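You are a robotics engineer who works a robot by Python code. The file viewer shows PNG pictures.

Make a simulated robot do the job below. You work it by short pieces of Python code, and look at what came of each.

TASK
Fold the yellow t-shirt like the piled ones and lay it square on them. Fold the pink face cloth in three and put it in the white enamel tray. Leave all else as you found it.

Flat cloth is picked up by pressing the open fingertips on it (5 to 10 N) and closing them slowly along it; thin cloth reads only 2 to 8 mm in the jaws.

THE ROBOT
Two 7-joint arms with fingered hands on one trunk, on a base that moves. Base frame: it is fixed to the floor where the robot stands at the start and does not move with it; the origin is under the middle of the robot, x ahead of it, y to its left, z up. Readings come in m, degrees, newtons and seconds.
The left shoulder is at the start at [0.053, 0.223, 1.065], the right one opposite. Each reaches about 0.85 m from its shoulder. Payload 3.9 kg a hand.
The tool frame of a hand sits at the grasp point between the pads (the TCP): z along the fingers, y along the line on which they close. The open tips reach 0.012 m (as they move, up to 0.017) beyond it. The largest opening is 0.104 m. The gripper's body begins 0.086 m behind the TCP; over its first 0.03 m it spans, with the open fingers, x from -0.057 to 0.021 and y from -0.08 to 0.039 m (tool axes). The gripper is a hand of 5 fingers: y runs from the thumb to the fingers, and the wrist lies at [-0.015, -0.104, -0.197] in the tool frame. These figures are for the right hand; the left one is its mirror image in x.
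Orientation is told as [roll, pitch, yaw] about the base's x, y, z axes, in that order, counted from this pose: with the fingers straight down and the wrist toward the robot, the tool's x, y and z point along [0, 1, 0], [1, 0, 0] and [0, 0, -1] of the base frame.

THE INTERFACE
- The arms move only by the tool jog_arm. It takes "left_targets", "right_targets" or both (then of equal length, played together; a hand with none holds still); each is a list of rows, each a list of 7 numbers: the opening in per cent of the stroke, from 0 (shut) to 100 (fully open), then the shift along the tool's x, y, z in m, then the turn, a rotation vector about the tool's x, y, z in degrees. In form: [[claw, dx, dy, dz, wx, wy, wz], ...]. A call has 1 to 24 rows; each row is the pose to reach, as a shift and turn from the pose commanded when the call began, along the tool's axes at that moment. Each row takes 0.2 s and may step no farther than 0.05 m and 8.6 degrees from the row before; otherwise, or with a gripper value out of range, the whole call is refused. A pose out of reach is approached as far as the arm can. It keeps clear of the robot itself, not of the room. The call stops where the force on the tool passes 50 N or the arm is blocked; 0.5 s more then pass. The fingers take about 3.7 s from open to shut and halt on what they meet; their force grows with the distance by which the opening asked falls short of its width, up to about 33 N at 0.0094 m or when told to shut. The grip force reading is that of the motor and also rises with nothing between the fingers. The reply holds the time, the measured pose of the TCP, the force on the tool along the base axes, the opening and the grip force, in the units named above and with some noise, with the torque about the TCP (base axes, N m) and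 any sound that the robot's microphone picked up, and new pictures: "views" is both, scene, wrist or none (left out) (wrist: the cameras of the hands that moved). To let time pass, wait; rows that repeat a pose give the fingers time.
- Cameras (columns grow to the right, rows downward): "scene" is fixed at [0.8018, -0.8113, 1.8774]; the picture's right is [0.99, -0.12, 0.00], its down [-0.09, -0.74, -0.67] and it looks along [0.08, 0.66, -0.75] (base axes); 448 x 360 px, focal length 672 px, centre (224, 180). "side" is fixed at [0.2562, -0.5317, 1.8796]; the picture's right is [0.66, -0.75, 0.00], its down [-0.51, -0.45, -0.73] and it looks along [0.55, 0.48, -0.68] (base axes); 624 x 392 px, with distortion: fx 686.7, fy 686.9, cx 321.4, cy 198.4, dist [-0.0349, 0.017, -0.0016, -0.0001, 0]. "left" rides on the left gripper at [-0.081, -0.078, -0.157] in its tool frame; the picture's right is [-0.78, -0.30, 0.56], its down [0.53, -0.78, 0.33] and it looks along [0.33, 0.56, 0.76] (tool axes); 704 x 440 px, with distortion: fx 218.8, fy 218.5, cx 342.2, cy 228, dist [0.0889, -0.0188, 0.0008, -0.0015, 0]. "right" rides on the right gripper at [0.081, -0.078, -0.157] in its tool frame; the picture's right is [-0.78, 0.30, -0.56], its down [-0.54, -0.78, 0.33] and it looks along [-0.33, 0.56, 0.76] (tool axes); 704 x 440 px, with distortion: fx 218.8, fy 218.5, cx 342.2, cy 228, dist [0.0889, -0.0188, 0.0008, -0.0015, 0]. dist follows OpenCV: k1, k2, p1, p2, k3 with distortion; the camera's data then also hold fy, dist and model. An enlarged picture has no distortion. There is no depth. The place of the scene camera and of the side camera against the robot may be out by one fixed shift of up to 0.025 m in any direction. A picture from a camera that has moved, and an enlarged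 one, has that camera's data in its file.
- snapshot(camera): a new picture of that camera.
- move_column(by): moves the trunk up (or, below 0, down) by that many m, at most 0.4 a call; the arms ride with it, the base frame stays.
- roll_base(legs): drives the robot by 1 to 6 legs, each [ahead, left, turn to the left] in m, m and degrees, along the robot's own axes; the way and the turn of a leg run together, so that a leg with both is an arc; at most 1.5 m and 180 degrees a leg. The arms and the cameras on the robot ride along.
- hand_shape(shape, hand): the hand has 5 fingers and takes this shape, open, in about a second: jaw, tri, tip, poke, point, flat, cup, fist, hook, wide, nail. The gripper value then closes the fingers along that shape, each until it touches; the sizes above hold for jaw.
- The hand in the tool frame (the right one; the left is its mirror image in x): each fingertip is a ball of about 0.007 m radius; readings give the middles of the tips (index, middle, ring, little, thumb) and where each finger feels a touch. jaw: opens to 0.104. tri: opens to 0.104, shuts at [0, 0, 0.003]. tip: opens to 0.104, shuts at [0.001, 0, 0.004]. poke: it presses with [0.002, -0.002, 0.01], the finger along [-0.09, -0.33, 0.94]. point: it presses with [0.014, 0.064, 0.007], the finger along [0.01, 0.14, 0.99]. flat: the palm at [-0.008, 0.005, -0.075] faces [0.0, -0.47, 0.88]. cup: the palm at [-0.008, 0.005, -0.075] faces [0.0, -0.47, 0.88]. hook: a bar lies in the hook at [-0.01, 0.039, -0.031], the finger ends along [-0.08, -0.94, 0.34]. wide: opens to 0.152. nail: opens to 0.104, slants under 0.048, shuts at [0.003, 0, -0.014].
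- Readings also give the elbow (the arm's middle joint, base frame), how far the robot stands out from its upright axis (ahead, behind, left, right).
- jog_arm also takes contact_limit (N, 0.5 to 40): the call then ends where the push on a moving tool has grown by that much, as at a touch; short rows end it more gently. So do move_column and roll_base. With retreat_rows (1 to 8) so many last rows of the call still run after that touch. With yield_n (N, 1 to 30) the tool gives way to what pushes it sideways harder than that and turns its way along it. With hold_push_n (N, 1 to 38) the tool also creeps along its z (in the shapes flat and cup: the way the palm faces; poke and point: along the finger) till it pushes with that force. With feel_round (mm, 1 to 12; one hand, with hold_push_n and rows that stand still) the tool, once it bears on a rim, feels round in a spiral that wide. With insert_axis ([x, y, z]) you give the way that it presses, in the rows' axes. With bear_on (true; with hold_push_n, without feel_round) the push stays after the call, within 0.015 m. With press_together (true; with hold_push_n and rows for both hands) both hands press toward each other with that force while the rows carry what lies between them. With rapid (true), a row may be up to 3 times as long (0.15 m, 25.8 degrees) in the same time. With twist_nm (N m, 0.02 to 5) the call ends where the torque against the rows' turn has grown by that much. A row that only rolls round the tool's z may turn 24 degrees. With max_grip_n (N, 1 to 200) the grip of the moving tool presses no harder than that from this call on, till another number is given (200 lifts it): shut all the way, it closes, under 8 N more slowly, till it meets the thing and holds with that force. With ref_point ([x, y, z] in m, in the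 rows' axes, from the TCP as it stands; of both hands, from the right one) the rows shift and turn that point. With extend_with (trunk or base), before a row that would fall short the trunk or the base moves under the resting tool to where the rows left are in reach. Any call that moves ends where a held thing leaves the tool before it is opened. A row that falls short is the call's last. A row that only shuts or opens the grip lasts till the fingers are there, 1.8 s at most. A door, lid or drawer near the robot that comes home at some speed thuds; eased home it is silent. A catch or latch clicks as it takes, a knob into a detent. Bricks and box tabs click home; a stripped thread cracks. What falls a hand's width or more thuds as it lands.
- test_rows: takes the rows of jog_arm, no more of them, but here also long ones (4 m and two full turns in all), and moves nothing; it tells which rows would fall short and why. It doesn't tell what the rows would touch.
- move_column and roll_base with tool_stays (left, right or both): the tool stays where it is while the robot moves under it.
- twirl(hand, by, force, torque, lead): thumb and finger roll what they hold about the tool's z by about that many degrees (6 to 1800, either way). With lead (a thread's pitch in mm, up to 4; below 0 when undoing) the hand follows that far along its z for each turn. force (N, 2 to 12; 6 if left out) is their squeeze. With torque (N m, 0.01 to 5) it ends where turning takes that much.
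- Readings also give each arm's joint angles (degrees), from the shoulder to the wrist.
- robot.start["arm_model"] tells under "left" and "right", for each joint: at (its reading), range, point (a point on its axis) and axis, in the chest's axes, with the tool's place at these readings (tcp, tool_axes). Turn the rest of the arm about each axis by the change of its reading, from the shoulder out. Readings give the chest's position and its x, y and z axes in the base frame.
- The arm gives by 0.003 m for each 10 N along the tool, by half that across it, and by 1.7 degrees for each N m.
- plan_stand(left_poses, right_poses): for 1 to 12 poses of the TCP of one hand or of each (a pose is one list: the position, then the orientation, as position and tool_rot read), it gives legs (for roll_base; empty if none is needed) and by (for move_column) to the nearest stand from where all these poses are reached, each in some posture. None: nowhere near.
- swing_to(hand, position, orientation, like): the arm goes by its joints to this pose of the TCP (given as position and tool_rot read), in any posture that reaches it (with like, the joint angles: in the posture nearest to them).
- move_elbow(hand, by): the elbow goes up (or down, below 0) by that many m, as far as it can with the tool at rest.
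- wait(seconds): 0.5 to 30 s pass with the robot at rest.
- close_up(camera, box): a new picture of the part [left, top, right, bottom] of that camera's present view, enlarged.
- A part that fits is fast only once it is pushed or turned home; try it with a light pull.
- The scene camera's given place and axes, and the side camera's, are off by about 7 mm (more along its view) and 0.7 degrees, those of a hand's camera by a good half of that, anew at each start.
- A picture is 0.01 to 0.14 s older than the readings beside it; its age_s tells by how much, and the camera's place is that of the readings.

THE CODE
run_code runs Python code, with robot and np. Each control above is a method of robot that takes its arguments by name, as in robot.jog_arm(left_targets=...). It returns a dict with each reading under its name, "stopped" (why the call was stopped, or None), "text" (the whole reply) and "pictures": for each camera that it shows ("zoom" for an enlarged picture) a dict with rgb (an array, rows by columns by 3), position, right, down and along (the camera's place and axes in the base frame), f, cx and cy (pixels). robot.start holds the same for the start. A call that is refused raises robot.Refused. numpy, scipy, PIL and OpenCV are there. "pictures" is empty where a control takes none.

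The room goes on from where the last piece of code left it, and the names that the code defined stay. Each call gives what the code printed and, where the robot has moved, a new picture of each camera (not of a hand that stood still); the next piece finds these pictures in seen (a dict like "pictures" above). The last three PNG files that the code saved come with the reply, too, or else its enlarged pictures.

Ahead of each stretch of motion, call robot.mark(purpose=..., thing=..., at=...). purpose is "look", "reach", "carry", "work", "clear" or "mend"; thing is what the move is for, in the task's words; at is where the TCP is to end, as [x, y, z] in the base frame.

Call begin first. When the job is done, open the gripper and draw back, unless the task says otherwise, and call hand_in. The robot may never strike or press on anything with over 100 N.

Request:
begin()

```text
The code runs in /workdir/runs/start0.
time: 0.0
left_position: [0.5863, 0.1204, 0.969]
left_tool_rot: [0.1, 0.0, 0.0]
left_force: [0.0, 0.0, 0.0]
left_ft_torque: [0.0, 0.0, 0.0]
left_width: 0.1037
left_grip_force: 0.0
left_shape: jaw
left_fingertips: [[-0.0055, 0.0577, 0.0026], [0.0106, 0.0591, 0.0042], [0.0282, 0.0595, 0.0003], [0.0435, 0.0568, -0.0192], [0.0001, -0.059, 0.002]]
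left_joint angles: [71.3, 10.7, -27.0, 97.0, 22.3, -114.5, 30.8]
left_elbow: [0.348, 0.275, 0.932]
right_position: [0.4561, -0.2415, 0.9173]
right_tool_rot: [0.2, 0.1, 0.1]
right_force: [0.0, 0.0, 0.0]
right_ft_torque: [0.0, 0.0, 0.0]
right_width: 0.1037
right_grip_force: 0.1
right_shape: jaw
right_fingertips: [[0.006, 0.058, 0.0035], [-0.0106, 0.0594, 0.0043], [-0.0273, 0.0589, -0.0002], [-0.043, 0.0576, -0.019], [-0.0003, -0.059, 0.0024]]
right_joint angles: [66.2, 57.3, -40.0, 130.0, 57.1, -98.1, 54.6]
right_elbow: [0.219, -0.492, 0.977]
trunk travel left (down, up): [-0.187, 0.204]
robot x, y, heading: [-0.0016, 0.0028, 0.1]
stands out: [0.66, 0.42, 0.34, 0.57]
chest position: [0.0152, -0.0011, 1.07]
chest axes: [[0.9886, 0.0001, -0.1504], [0.0, 1.0, 0.001], [0.1504, -0.001, 0.9886]]
at 0 s; pictures: scene, right, left, side
```

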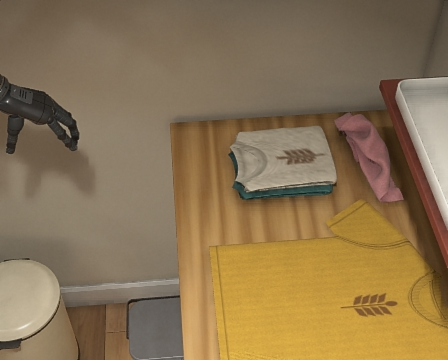

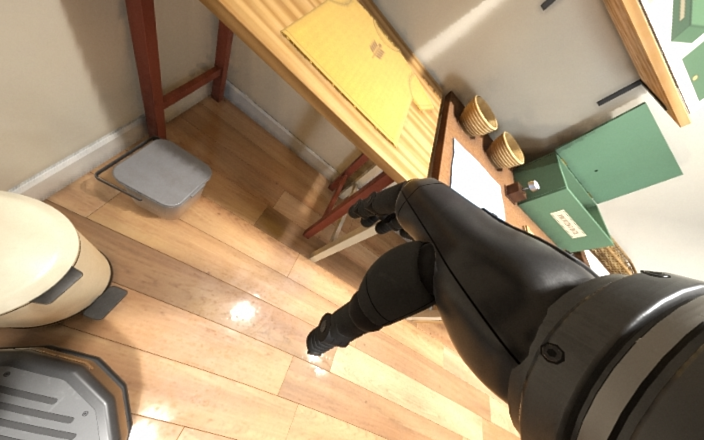

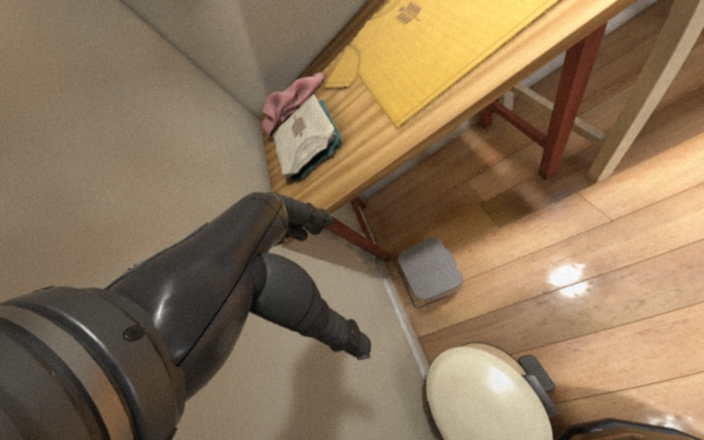

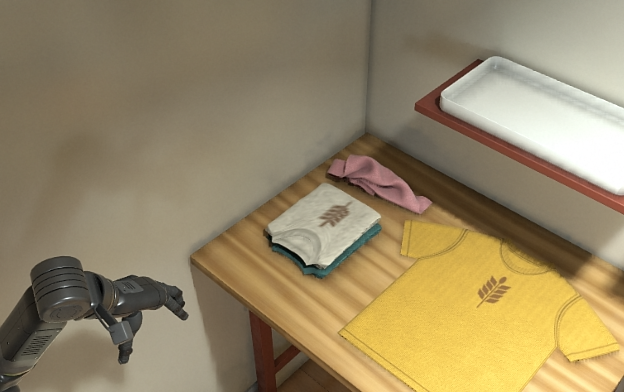

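```python
import numpy as np, json
from PIL import Image
print(robot.start.keys())
for k,v in robot.start['pictures'].items():
    print(k,{a:(b if a!='rgb' else b.shape) for a,b in v.items()})
print(robot.start['arm_model'])
r=robot.close_up(camera='scene',box=[215,95,415,215])
Image.fromarray(r['pictures']['zoom']['rgb']).save('a.png')
print({a:(b if a!='rgb' else b.shape) for a,b in r['pictures']['zoom'].items()})
r=robot.close_up(camera='side',box=[250,140,450,290])
Image.fromarray(r['pictures']['zoom']['rgb']).save('b.png')
r=robot.close_up(camera='side',box=[324,192,624,392])
Image.fromarray(r['pictures']['zoom']['rgb']).save('c.png')
```

```text
dict_keys(['stopped', 'text', 'time', 'left_position', 'left_tool_rot', 'left_force', 'left_ft_torque', 'left_width', 'left_grip_force', 'left_shape', 'left_fingertips', 'left_joint angles', 'left_elbow', 'right_position', 'right_tool_rot', 'right_force', 'right_ft_torque', 'right_width', 'right_grip_force', 'right_shape', 'right_fingertips', 'right_joint angles', 'right_elbow', 'trunk travel left (down, up)', 'robot x, y, heading', 'stands out', 'chest position', 'chest axes', 'pictures', 'arm_model'])
scene {'position': array([ 0.8018, -0.8113,  1.8774]), 'right': array([ 0.9926, -0.1212,  0.    ]), 'down': array([-0.0905, -0.7413, -0.6651]), 'along': array([ 0.0806,  0.6602, -0.7468]), 'f': 671.8, 'cx': 224.0, 'cy': 180.0, 'age_s': 0.109, 'rgb': (360, 448, 3)}
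right {'position': array([ 0.3795, -0.1623,  1.0751]), 'right': array([ 0.2975, -0.7779,  0.5534]), 'down': array([-0.7767, -0.5343, -0.3336]), 'along': array([ 0.5553, -0.3306, -0.7631]), 'f': 218.8, 'cx': 342.2, 'cy': 228.0, 'fy': 218.5, 'dist': array([ 0.0889, -0.0188,  0.0008, -0.0015,  0.    ]), 'model': 'radial', 'age_s': 0.121, 'rgb': (440, 704, 3)}
left {'position': array([0.5086, 0.0383, 1.1257]), 'right': array([-0.2975, -0.7747, -0.558 ]), 'down': array([-0.7764,  0.5365, -0.3308]), 'along': array([ 0.5556,  0.3348, -0.761 ]), 'f': 218.8, 'cx': 342.2, 'cy': 228.0, 'fy': 218.5, 'dist': array([ 0.0889, -0.0188,  0.0008, -0.0015,  0.    ]), 'model': 'radial', 'age_s': 0.118, 'rgb': (440, 704, 3)}
side {'position': array([ 0.2562, -0.5317,  1.8796]), 'right': array([ 0.6574, -0.7536,  0.    ]), 'down': array([-0.5144, -0.4487, -0.7307]), 'along': array([ 0.5507,  0.4804, -0.6826]), 'f': 686.7, 'cx': 321.4, 'cy': 198.4, 'fy': 686.9, 'dist': array([-0.0349,  0.017 , -0.0016, -0.0001,  0.    ]), 'model': 'radial', 'age_s': 0.104, 'rgb': (392, 624, 3)}
{'left': {'at': [71.26, 10.65, -27.04, 96.99, 22.3, -114.55, 30.8], 'range': [[-66.0, 170.0], [-23.0, 147.0], [-147.0, 147.0], [2.0, 144.0], [-164.0, 164.0], [-115.0, 115.0], [-172.0, 172.0]], 'point': [[0.0378, 0.1546, 0.0002], [0.0378, 0.2242, 0.0002], [0.1294, 0.2423, -0.0307], [0.3502, 0.2756, -0.0863], [0.3936, 0.2332, -0.0084], [0.4445, 0.1376, 0.1664], [0.4839, 0.1375, 0.128]], 'axis': [[-0.0002, -1.0, 0.001], [0.3193, 0.0009, 0.9476], [-0.9313, -0.1844, 0.314], [0.0107, -0.8758, -0.4825], [-0.2479, 0.4651, -0.8498], [-0.3577, -0.8592, -0.3659], [-0.716, 0.0008, 0.6981]], 'slides': [False, False, False, False, False, False, False], 'tcp': [0.5777, 0.1224, -0.0127], 'tool_axes': [[0.0003, 1.0, -0.0008], [0.9884, -0.0002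, 0.1517], [0.1517, -0.0008, -0.9884]]}, 'right': {'at': [66.18, 57.33, -40.03, 130.01, 57.06, -98.07, 54.61], 'range': [[-66.0, 170.0], [-23.0, 147.0], [-147.0, 147.0], [2.0, 144.0], [-164.0, 164.0], [-115.0, 115.0], [-172.0, 172.0]], 'point': [[0.0378, -0.1524, 0.0006], [0.0378, -0.2219, 0.0006], [0.0863, -0.3047, -0.0206], [0.2157, -0.4909, -0.0605], [0.2624, -0.4211, -0.0084], [0.3237, -0.2551, 0.0963], [0.363, -0.2549, 0.0579]], 'axis': [[-0.0002, -1.0, 0.001], [-0.4021, -0.0009, -0.9156], [0.4942, -0.8421, -0.2162], [-0.3316, -0.4124, 0.8485], [0.2979, 0.8076, 0.509], [0.5709, -0.578, 0.5831], [0.7157, 0.0024, -0.6984]], 'slides': [False, False, False, False, False, False, False], 'tcp': [0.4567, -0.2396, -0.0829], 'tool_axes': [[-0.0027, 1.0, 0.0007], [0.9885, 0.0025, 0.1513], [0.1513, 0.0011, -0.9885]]}}
{'position': array([ 0.8018, -0.8113,  1.8774]), 'right': array([ 0.9926, -0.1212,  0.    ]), 'down': array([-0.0905, -0.7413, -0.6651]), 'along': array([ 0.0806,  0.6602, -0.7468]), 'f': 1504.8, 'cx': 20.2, 'cy': 236.0, 'age_s': 0.109, 'rgb': (360, 448, 3)}
at 0 s; pictures: a.png, b.png, c.png
```

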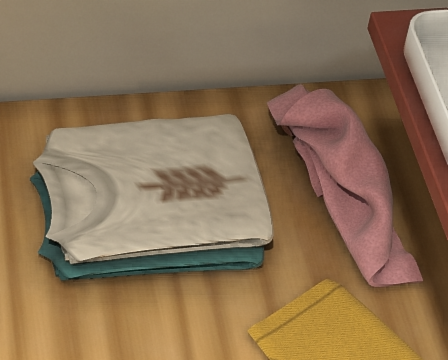

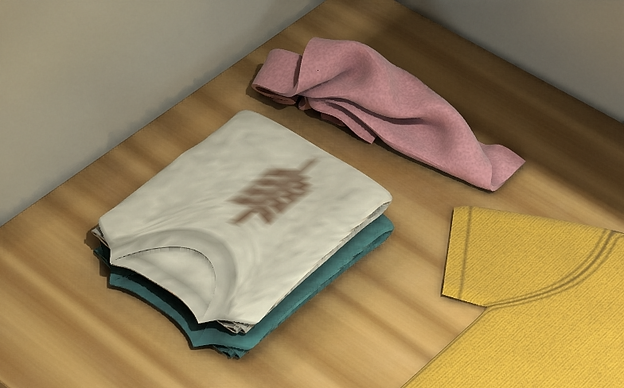

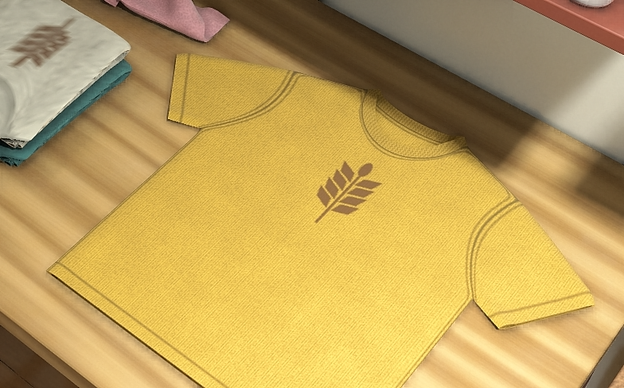

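```python
import cv2
from scipy.spatial.transform import Rotation as Rot
def ray(c,u,v):
    fx=c['f'];fy=c.get('fy',fx)
    if 'dist' in c and c['dist'] is not None:
        K=np.array([[fx,0,c['cx']],[0,fy,c['cy']],[0,0,1.]])
        p=cv2.undistortPointsIter(np.array([[[u,v]]],float),K,np.array(c['dist'],float),None,None,(cv2.TERM_CRITERIA_COUNT|cv2.TERM_CRITERIA_EPS,100,1e-9))[0,0]
    else: p=[(u-c['cx'])/fx,(v-c['cy'])/fy]
    d=np.array(c['along'])+p[0]*np.array(c['right'])+p[1]*np.array(c['down'])
    return np.array(c['position']),d/np.linalg.norm(d)
def onz(c,u,v,z):
    o,d=ray(c,u,v); return o+d*(z-o[2])/d[2]
def proj(c,P):
    P=np.atleast_2d(P)-np.array(c['position'])
    z=P@np.array(c['along']);x=P@np.array(c['right'])/z;y=P@np.array(c['down'])/z
    if 'dist' in c and c['dist'] is not None:
        k1,k2,p1,p2,k3=c['dist'];r2=x*x+y*y
        f=1+k1*r2+k2*r2*r2+k3*r2**3
        x,y=x*f+2*p1*x*y+p2*(r2+2*x*x),y*f+p1*(r2+2*y*y)+2*p2*x*y
        bad=r2>4.5
        x=np.where(bad,1e3,x)
    x=np.where(z<=0,1e3,x)
    return np.stack([x*c['f']+c['cx'],y*c.get('fy',c['f'])+c['cy']],1)
def tri(obs):
    A=np.zeros((3,3));b=np.zeros(3);rs=[]
    for c,u,v in obs:
        o,d=ray(c,u,v);M=np.eye(3)-np.outer(d,d);A+=M;b+=M@o;rs.append((o,M))
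    P=np.linalg.solve(A,b)
    return P.round(4),[round(float(np.linalg.norm(M@(P-o))),4) for o,M in rs]
S=robot.start['pictures']
print('table corner',tri([(S['scene'],170,123),(S['side'],191,257)]))
print('hem L',tri([(S['scene'],209,247),(S['side'],339,333),(S['left'],398,127),(S['right'],281,31)]))
print('hem L',tri([(S['scene'],209,247),(S['side'],339,333)]))
print('sleeve',tri([(S['scene'],362,200),(S['side'],405,221)]))
print('sleeve2',tri([(S['scene'],327,222),(S['side'],401,254)]))
print('print stem',tri([(S['scene'],341,307),(S['side'],476,307)]))
print('print tip',tri([(S['scene'],397,303),(S['side'],506,278)]))
for n in S:
    Image.fromarray(S[n]['rgb']).resize((S[n]['rgb'].shape[1]*2,S[n]['rgb'].shape[0]*2),Image.LANCZOS).save(n+'.png')
```

```text
table corner (array([0.8128, 0.3226, 0.8013]), [0.0061, 0.0061])
hem L (array([ 0.874 , -0.0218,  0.7932]), [0.0071, 0.0178, 0.0153, 0.0103])
hem L (array([ 0.8645, -0.0433,  0.809 ]), [0.0052, 0.0052])
sleeve (array([1.1931, 0.0408, 0.8057]), [0.0044, 0.0044])
sleeve2 (array([ 1.1065, -0.011 ,  0.8084]), [0.0059, 0.0059])
print stem (array([ 1.088 , -0.2066,  0.8098]), [0.0055, 0.0055])
print tip (array([ 1.1894, -0.2138,  0.8138]), [0.0063, 0.0063])
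at 0 s; pictures: right.png, left.png, side.png
```

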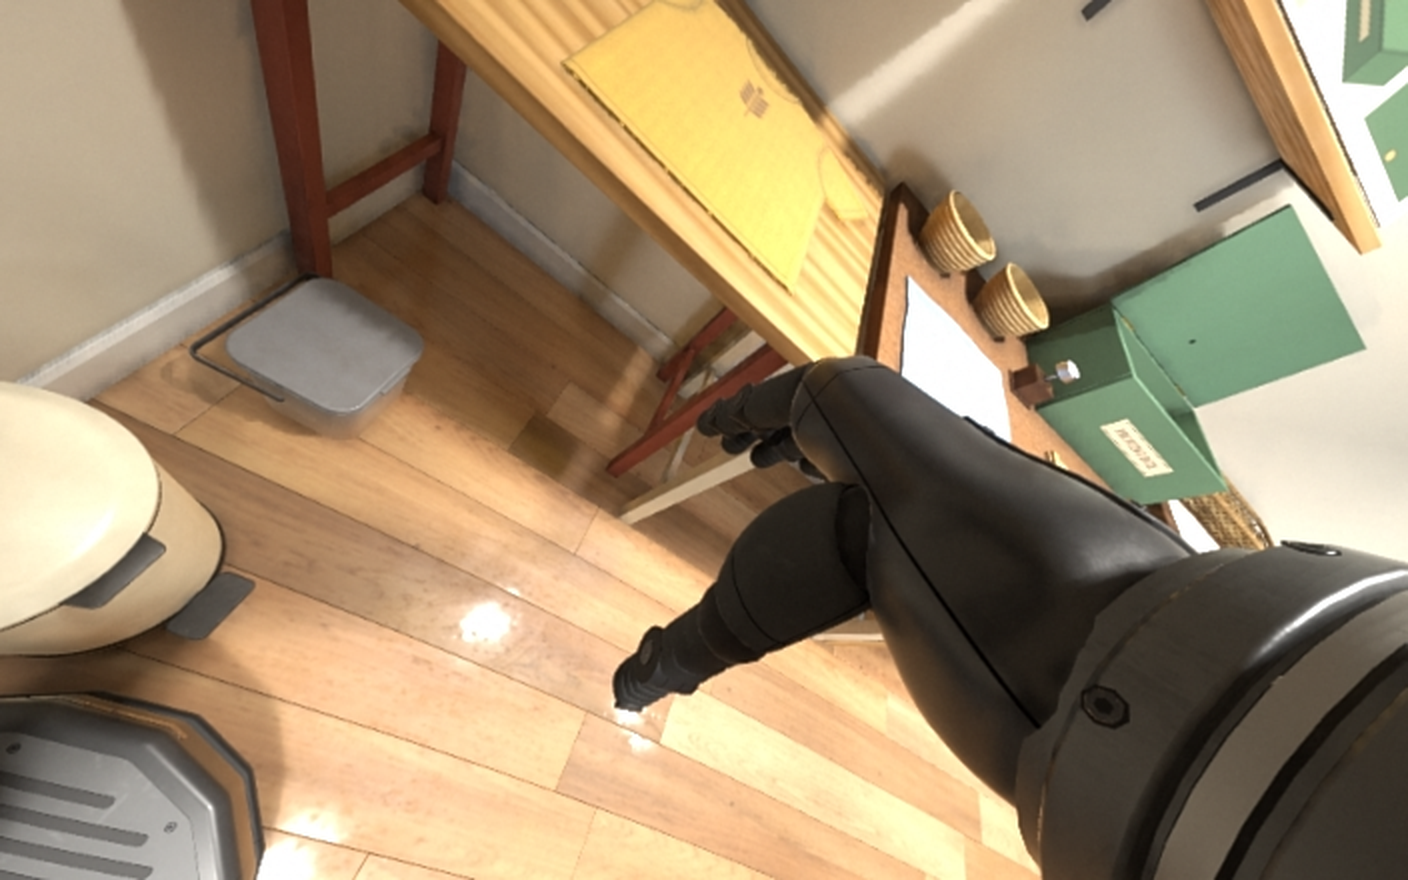

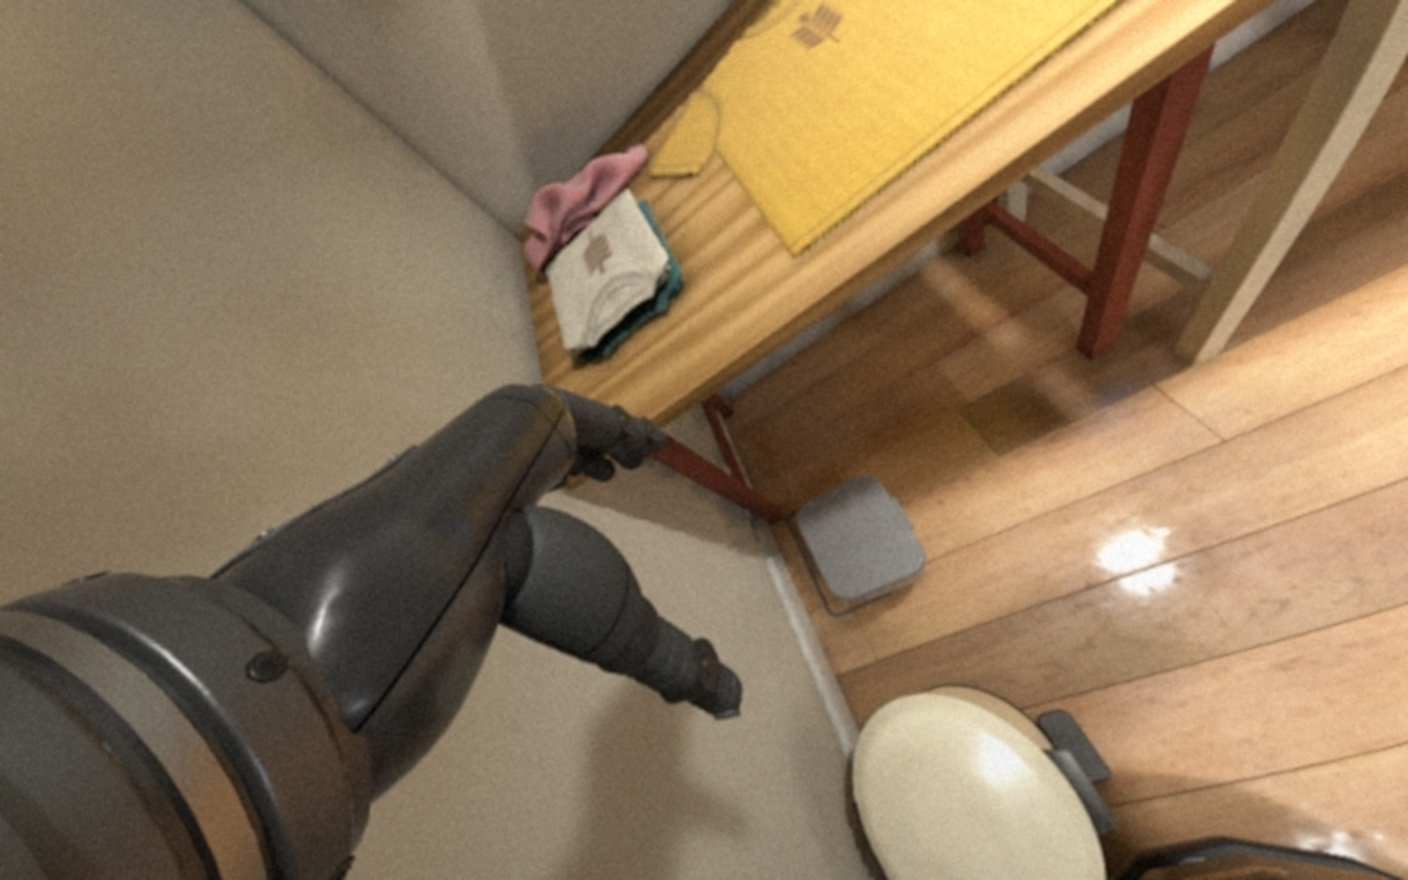

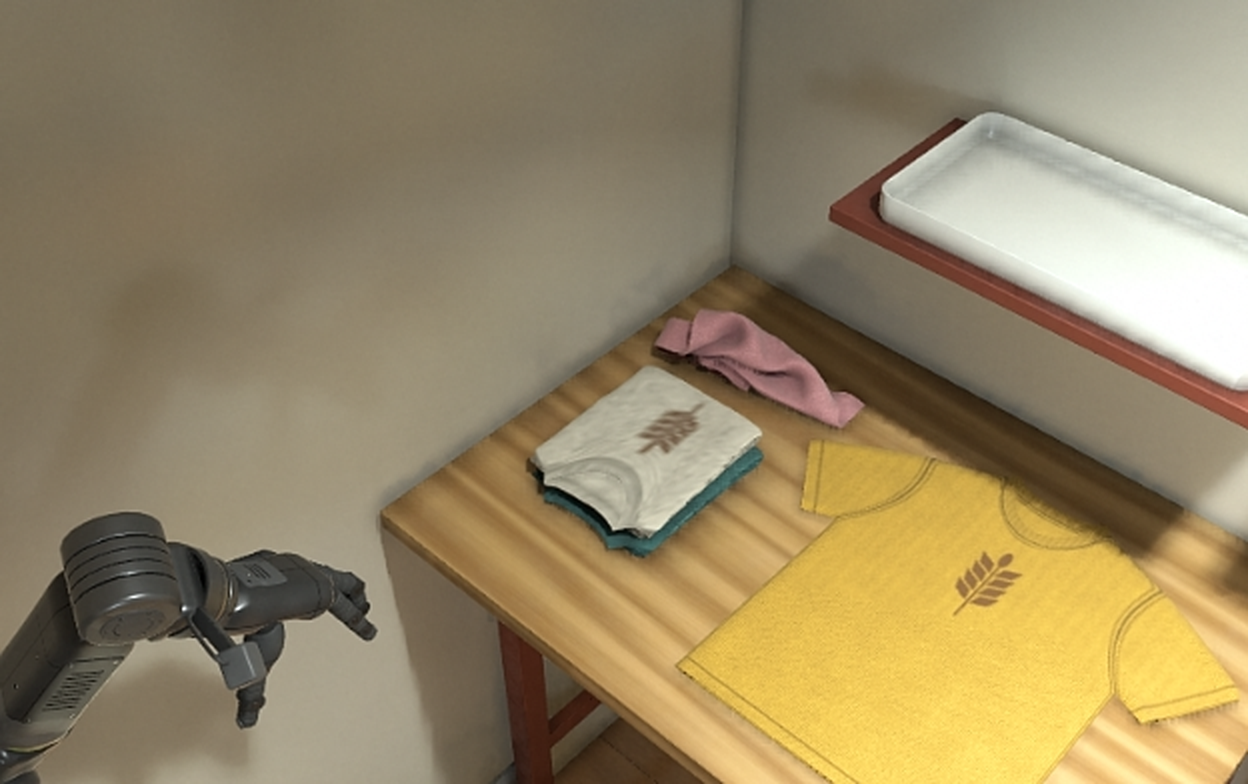

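```python
R0=np.array([[0,1,0],[1,0,0],[0,0,-1.]]).T  # columns tool x,y,z
def Rof(rpy): return Rot.from_euler('xyz',rpy,degrees=True).as_matrix()@R0
def rpyof(R): return Rot.from_matrix(R@R0.T).as_euler('xyz',degrees=True)
def tips(r,h): 
    return np.array(r[h+'_position'])+np.array(r[h+'_fingertips'])@Rof(r[h+'_tool_rot']).T
T=tips(robot.start,'left');print(T)
from PIL import ImageDraw
def zoom(cam,box): return robot.close_up(camera=cam,box=box)['pictures']['zoom']
def show(c,name,pts=None,s=2):
    im=Image.fromarray(c['rgb']).resize((int(c['rgb'].shape[1]*s),int(c['rgb'].shape[0]*s)),Image.LANCZOS)
    if pts is not None:
        d=ImageDraw.Draw(im)
        for u,v in proj(c,pts): d.ellipse([u*s-3,v*s-3,u*s+3,v*s+3],outline='red')
    im.save(name)
z1=zoom('scene',[0,80,100,160]);show(z1,'a.png',T)
z2=zoom('side',[95,270,215,370]);show(z2,'b.png',T)
def ortho(c,z,x0=0.7,x1=1.45,y0=-0.65,y1=0.4,res=0.001,grid=True):
    xs=np.arange(x1,x0,-res);ys=np.arange(y1,y0,-res)
    X,Y=np.meshgrid(xs,ys,indexing='ij')
    P=np.stack([X.ravel(),Y.ravel(),np.full(X.size,z)],1)
    uv=(proj(c,P)-0.5).astype(np.float32).reshape(*X.shape,2)
    im=cv2.remap(c['rgb'],uv[...,0],uv[...,1],cv2.INTER_CUBIC)
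    if grid:
        ov=im.copy()
        for x in np.arange(np.ceil(x0*20)/20,x1,0.05):
            r=int(round((x1-x)/res));cv2.line(ov,(0,r),(im.shape[1],r),(0,0,255),1);cv2.putText(im,'%.2f'%x,(2,r-2),0,0.4,(255,255,255),1);cv2.putText(ov,'%.2f'%x,(2,r-2),0,0.4,(255,255,255),1)
        for y in np.arange(np.ceil(y0*20)/20,y1,0.05):
            q=int(round((y1-y)/res));cv2.line(ov,(q,0),(q,im.shape[0]),(0,0,255),1);cv2.putText(im,'%.2f'%y,(q+2,12),0,0.4,(255,255,255),1);cv2.putText(ov,'%.2f'%y,(q+2,12),0,0.4,(255,255,255),1)
        im=cv2.addWeighted(im,0.7,ov,0.3,0)
    return im
Image.fromarray(ortho(S['side'],0.805)).save('c.png')
```

```text
[[0.644      0.11490455 0.9663904 ]
 [0.6454     0.13100731 0.96481851]
 [0.6458     0.14860048 0.96874922]
 [0.6431     0.16386642 0.98827589]
 [0.5273     0.12050349 0.96700018]]
at 0 s; pictures: a.png, b.png, c.png
```

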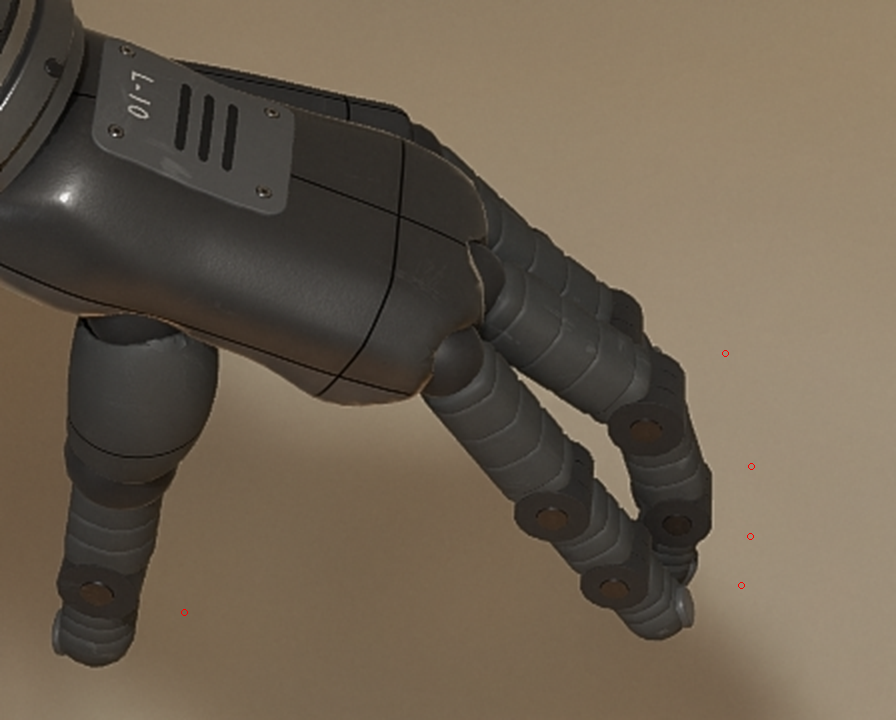

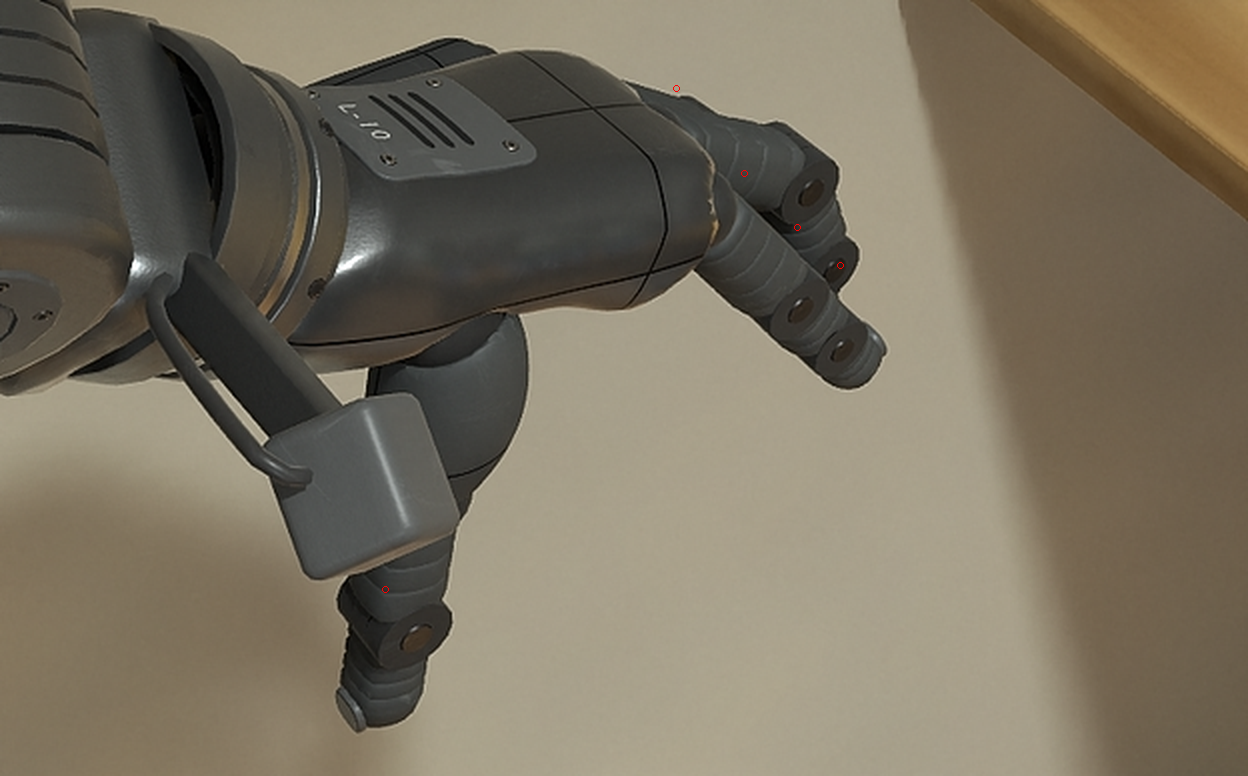

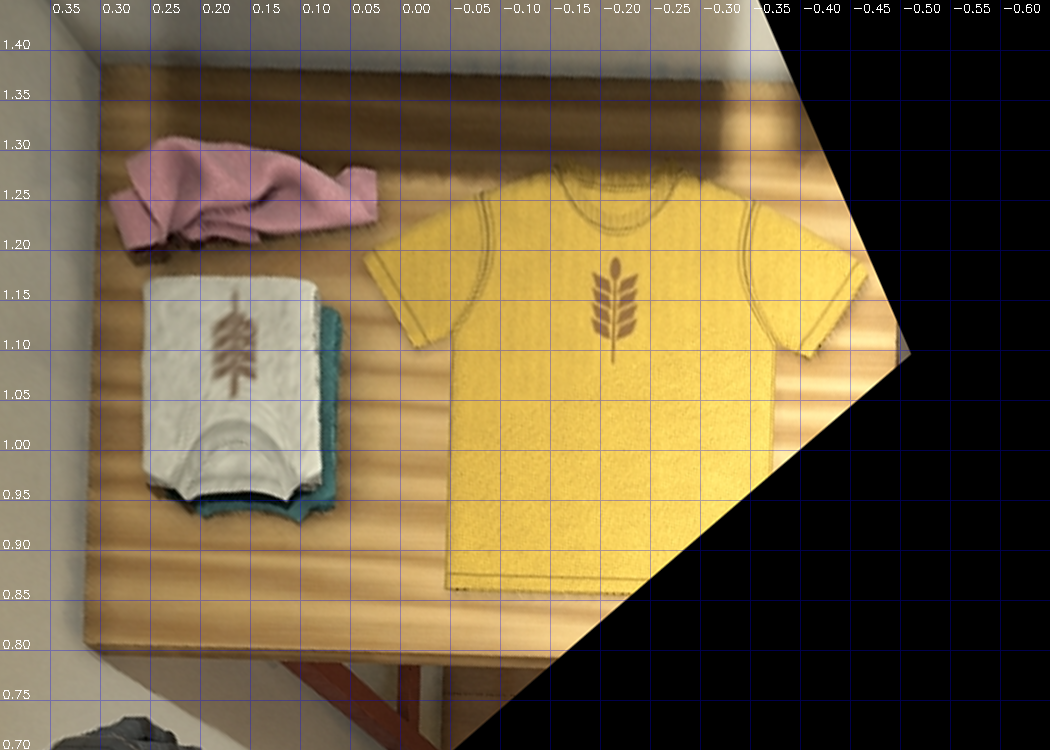

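```python
z=zoom('side',[255,205,355,285]);show(z,'a.png')
z=zoom('scene',[222,135,342,205]);show(z,'b.png')
z=zoom('side',[480,225,580,300]);show(z,'c.png')
```

```text
at 0 s; pictures: a.png, b.png, c.png
```

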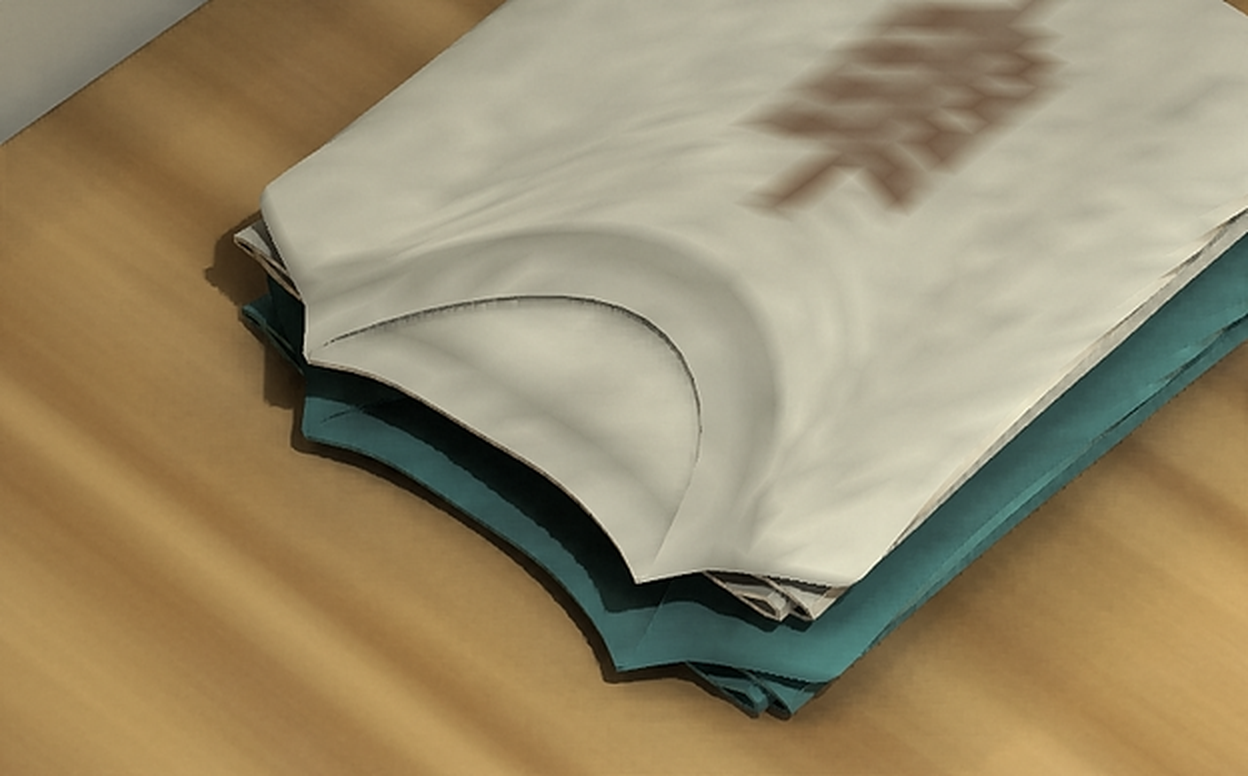

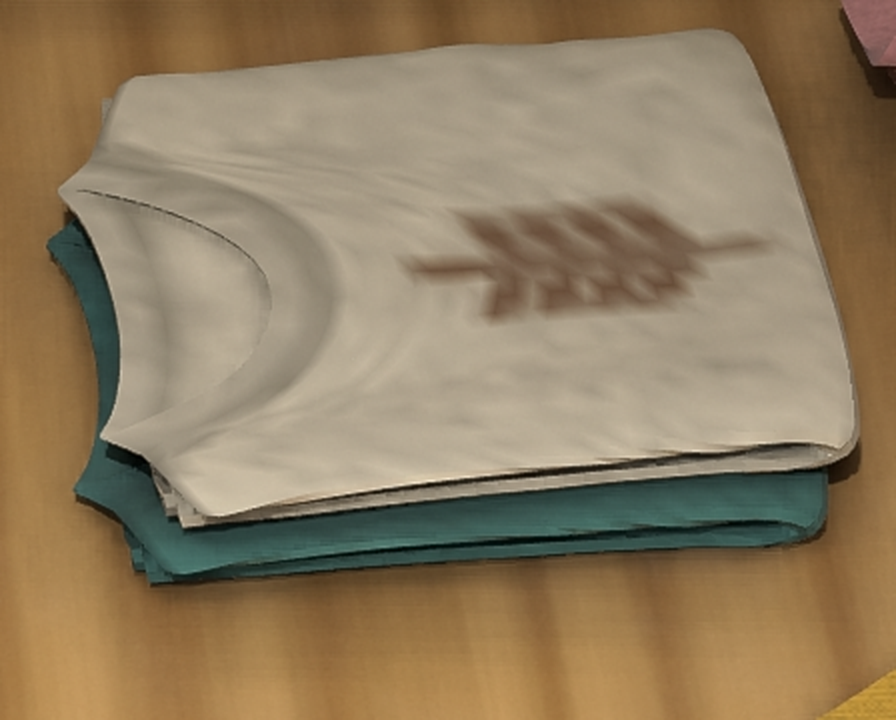

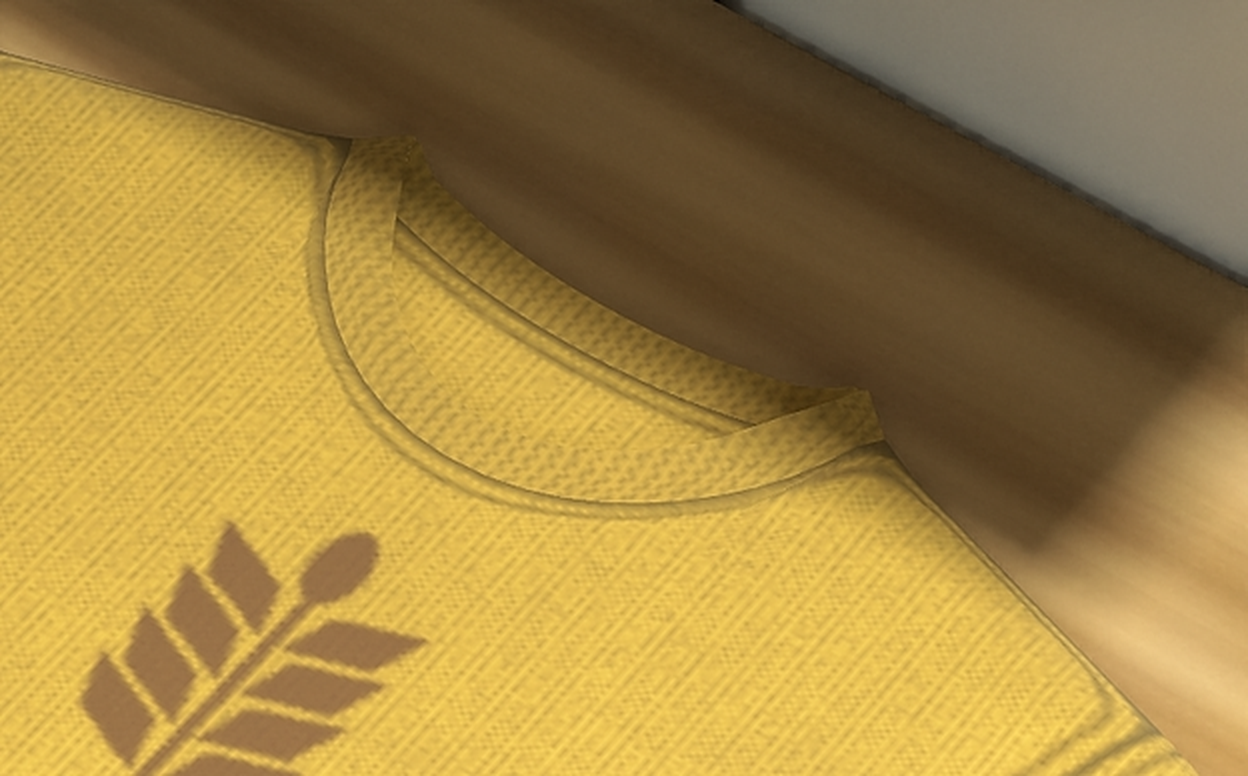

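```python
z=zoom('left',[250,60,370,190]);show(z,'a.png')
z=zoom('side',[320,145,440,220]);show(z,'b.png')
z=zoom('scene',[320,105,420,210]);show(z,'c.png')
```

```text
at 0 s; pictures: a.png, b.png, c.png
```

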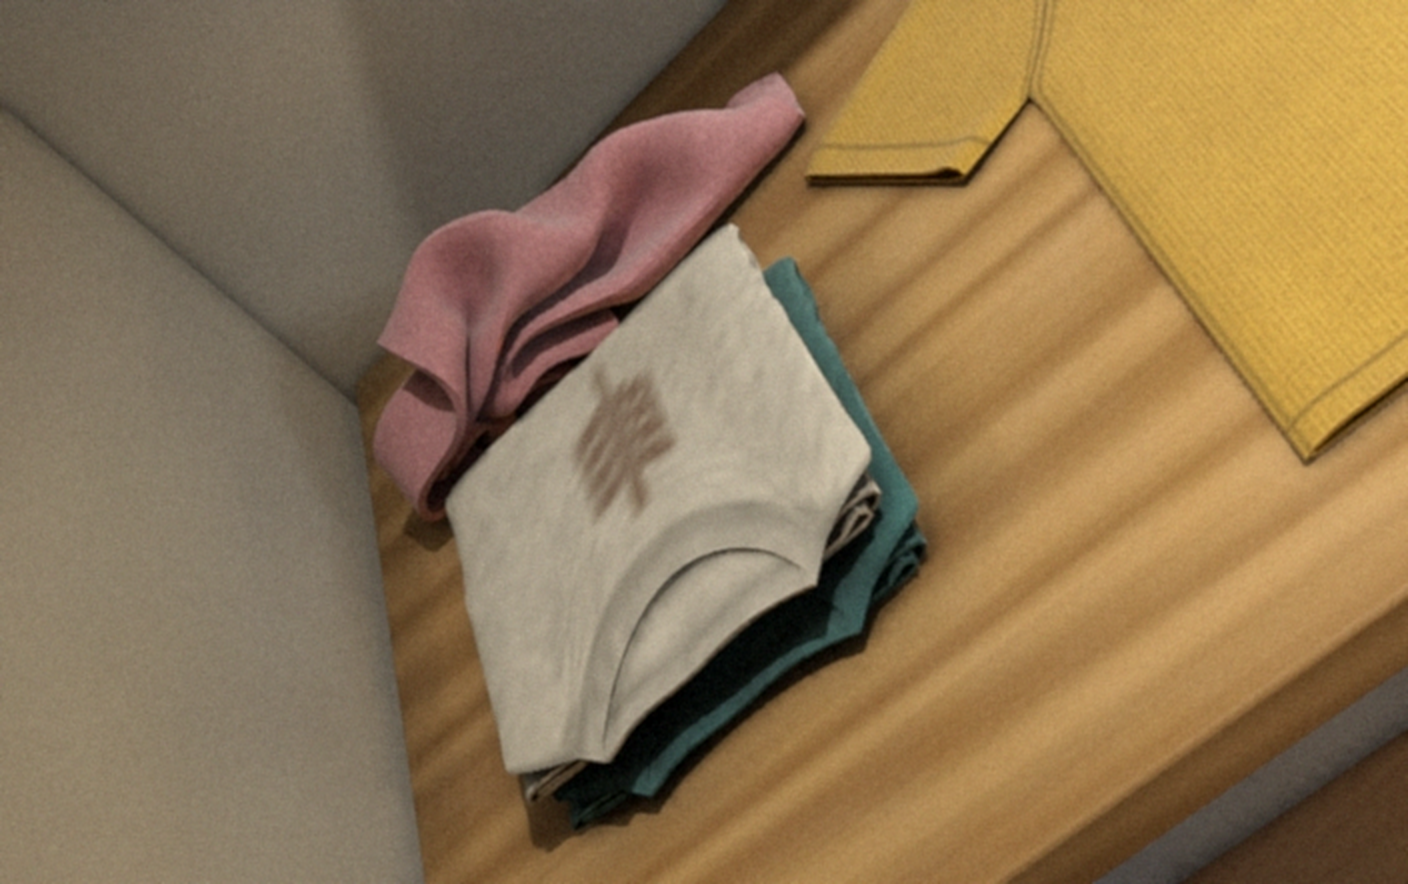

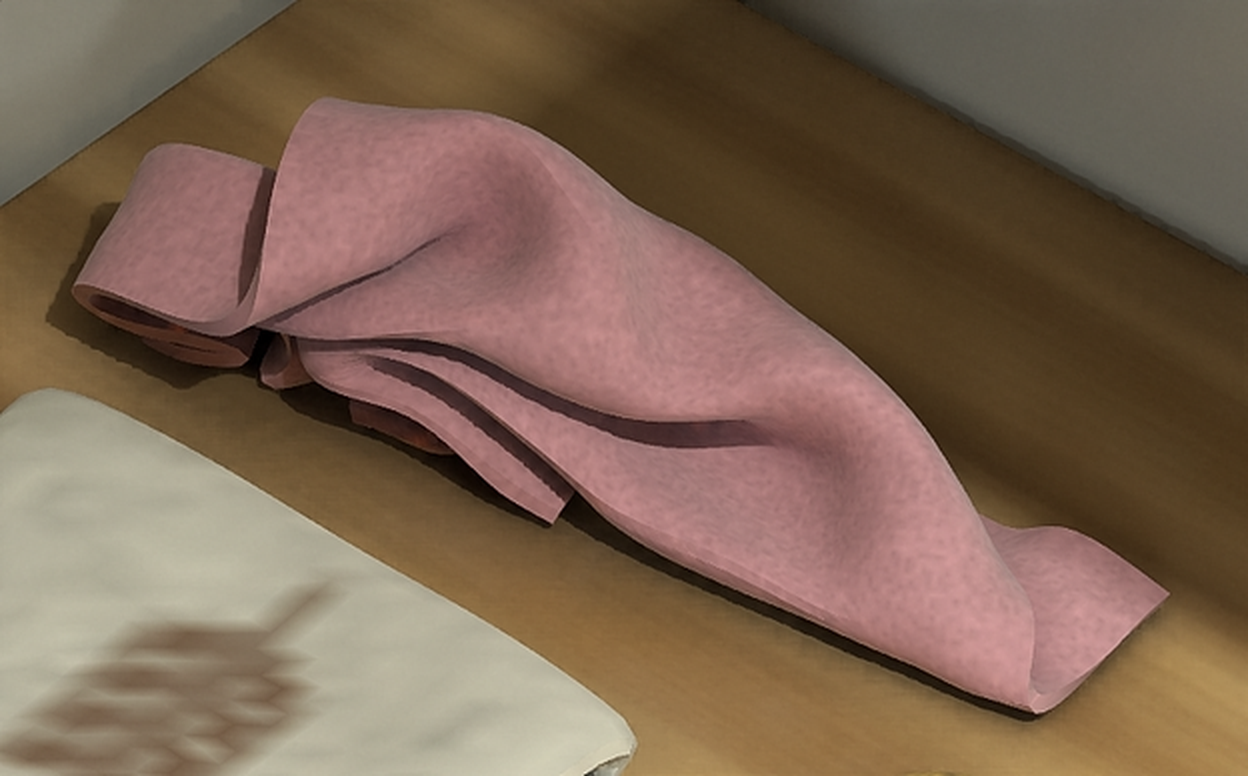

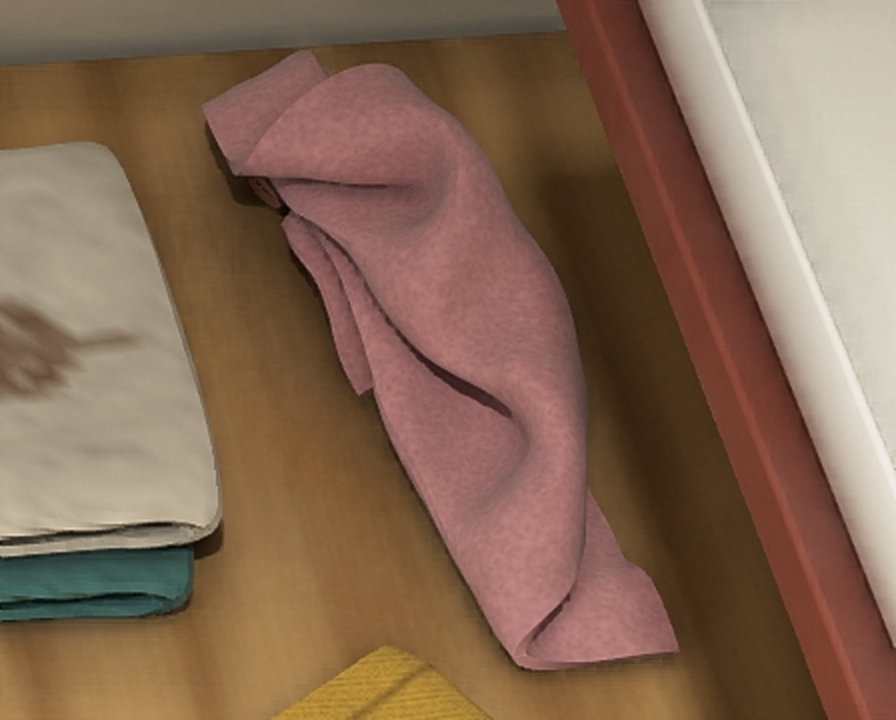

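```python
def grid_show(c,name,s=2,step=50):
    im=Image.fromarray(c['rgb']).resize((int(c['rgb'].shape[1]*s),int(c['rgb'].shape[0]*s)),Image.LANCZOS)
    im.save(name)
Z={}
Z['sc1']=zoom('scene',[160,100,448,360]);show(Z['sc1'],'a.png',s=3)
Z['r1']=zoom('right',[260,0,460,160]);show(Z['r1'],'b.png')
Z['l1']=zoom('left',[250,0,570,200]);show(Z['l1'],'c.png')
```

```text
at 0 s; pictures: a.png, b.png, c.png
```

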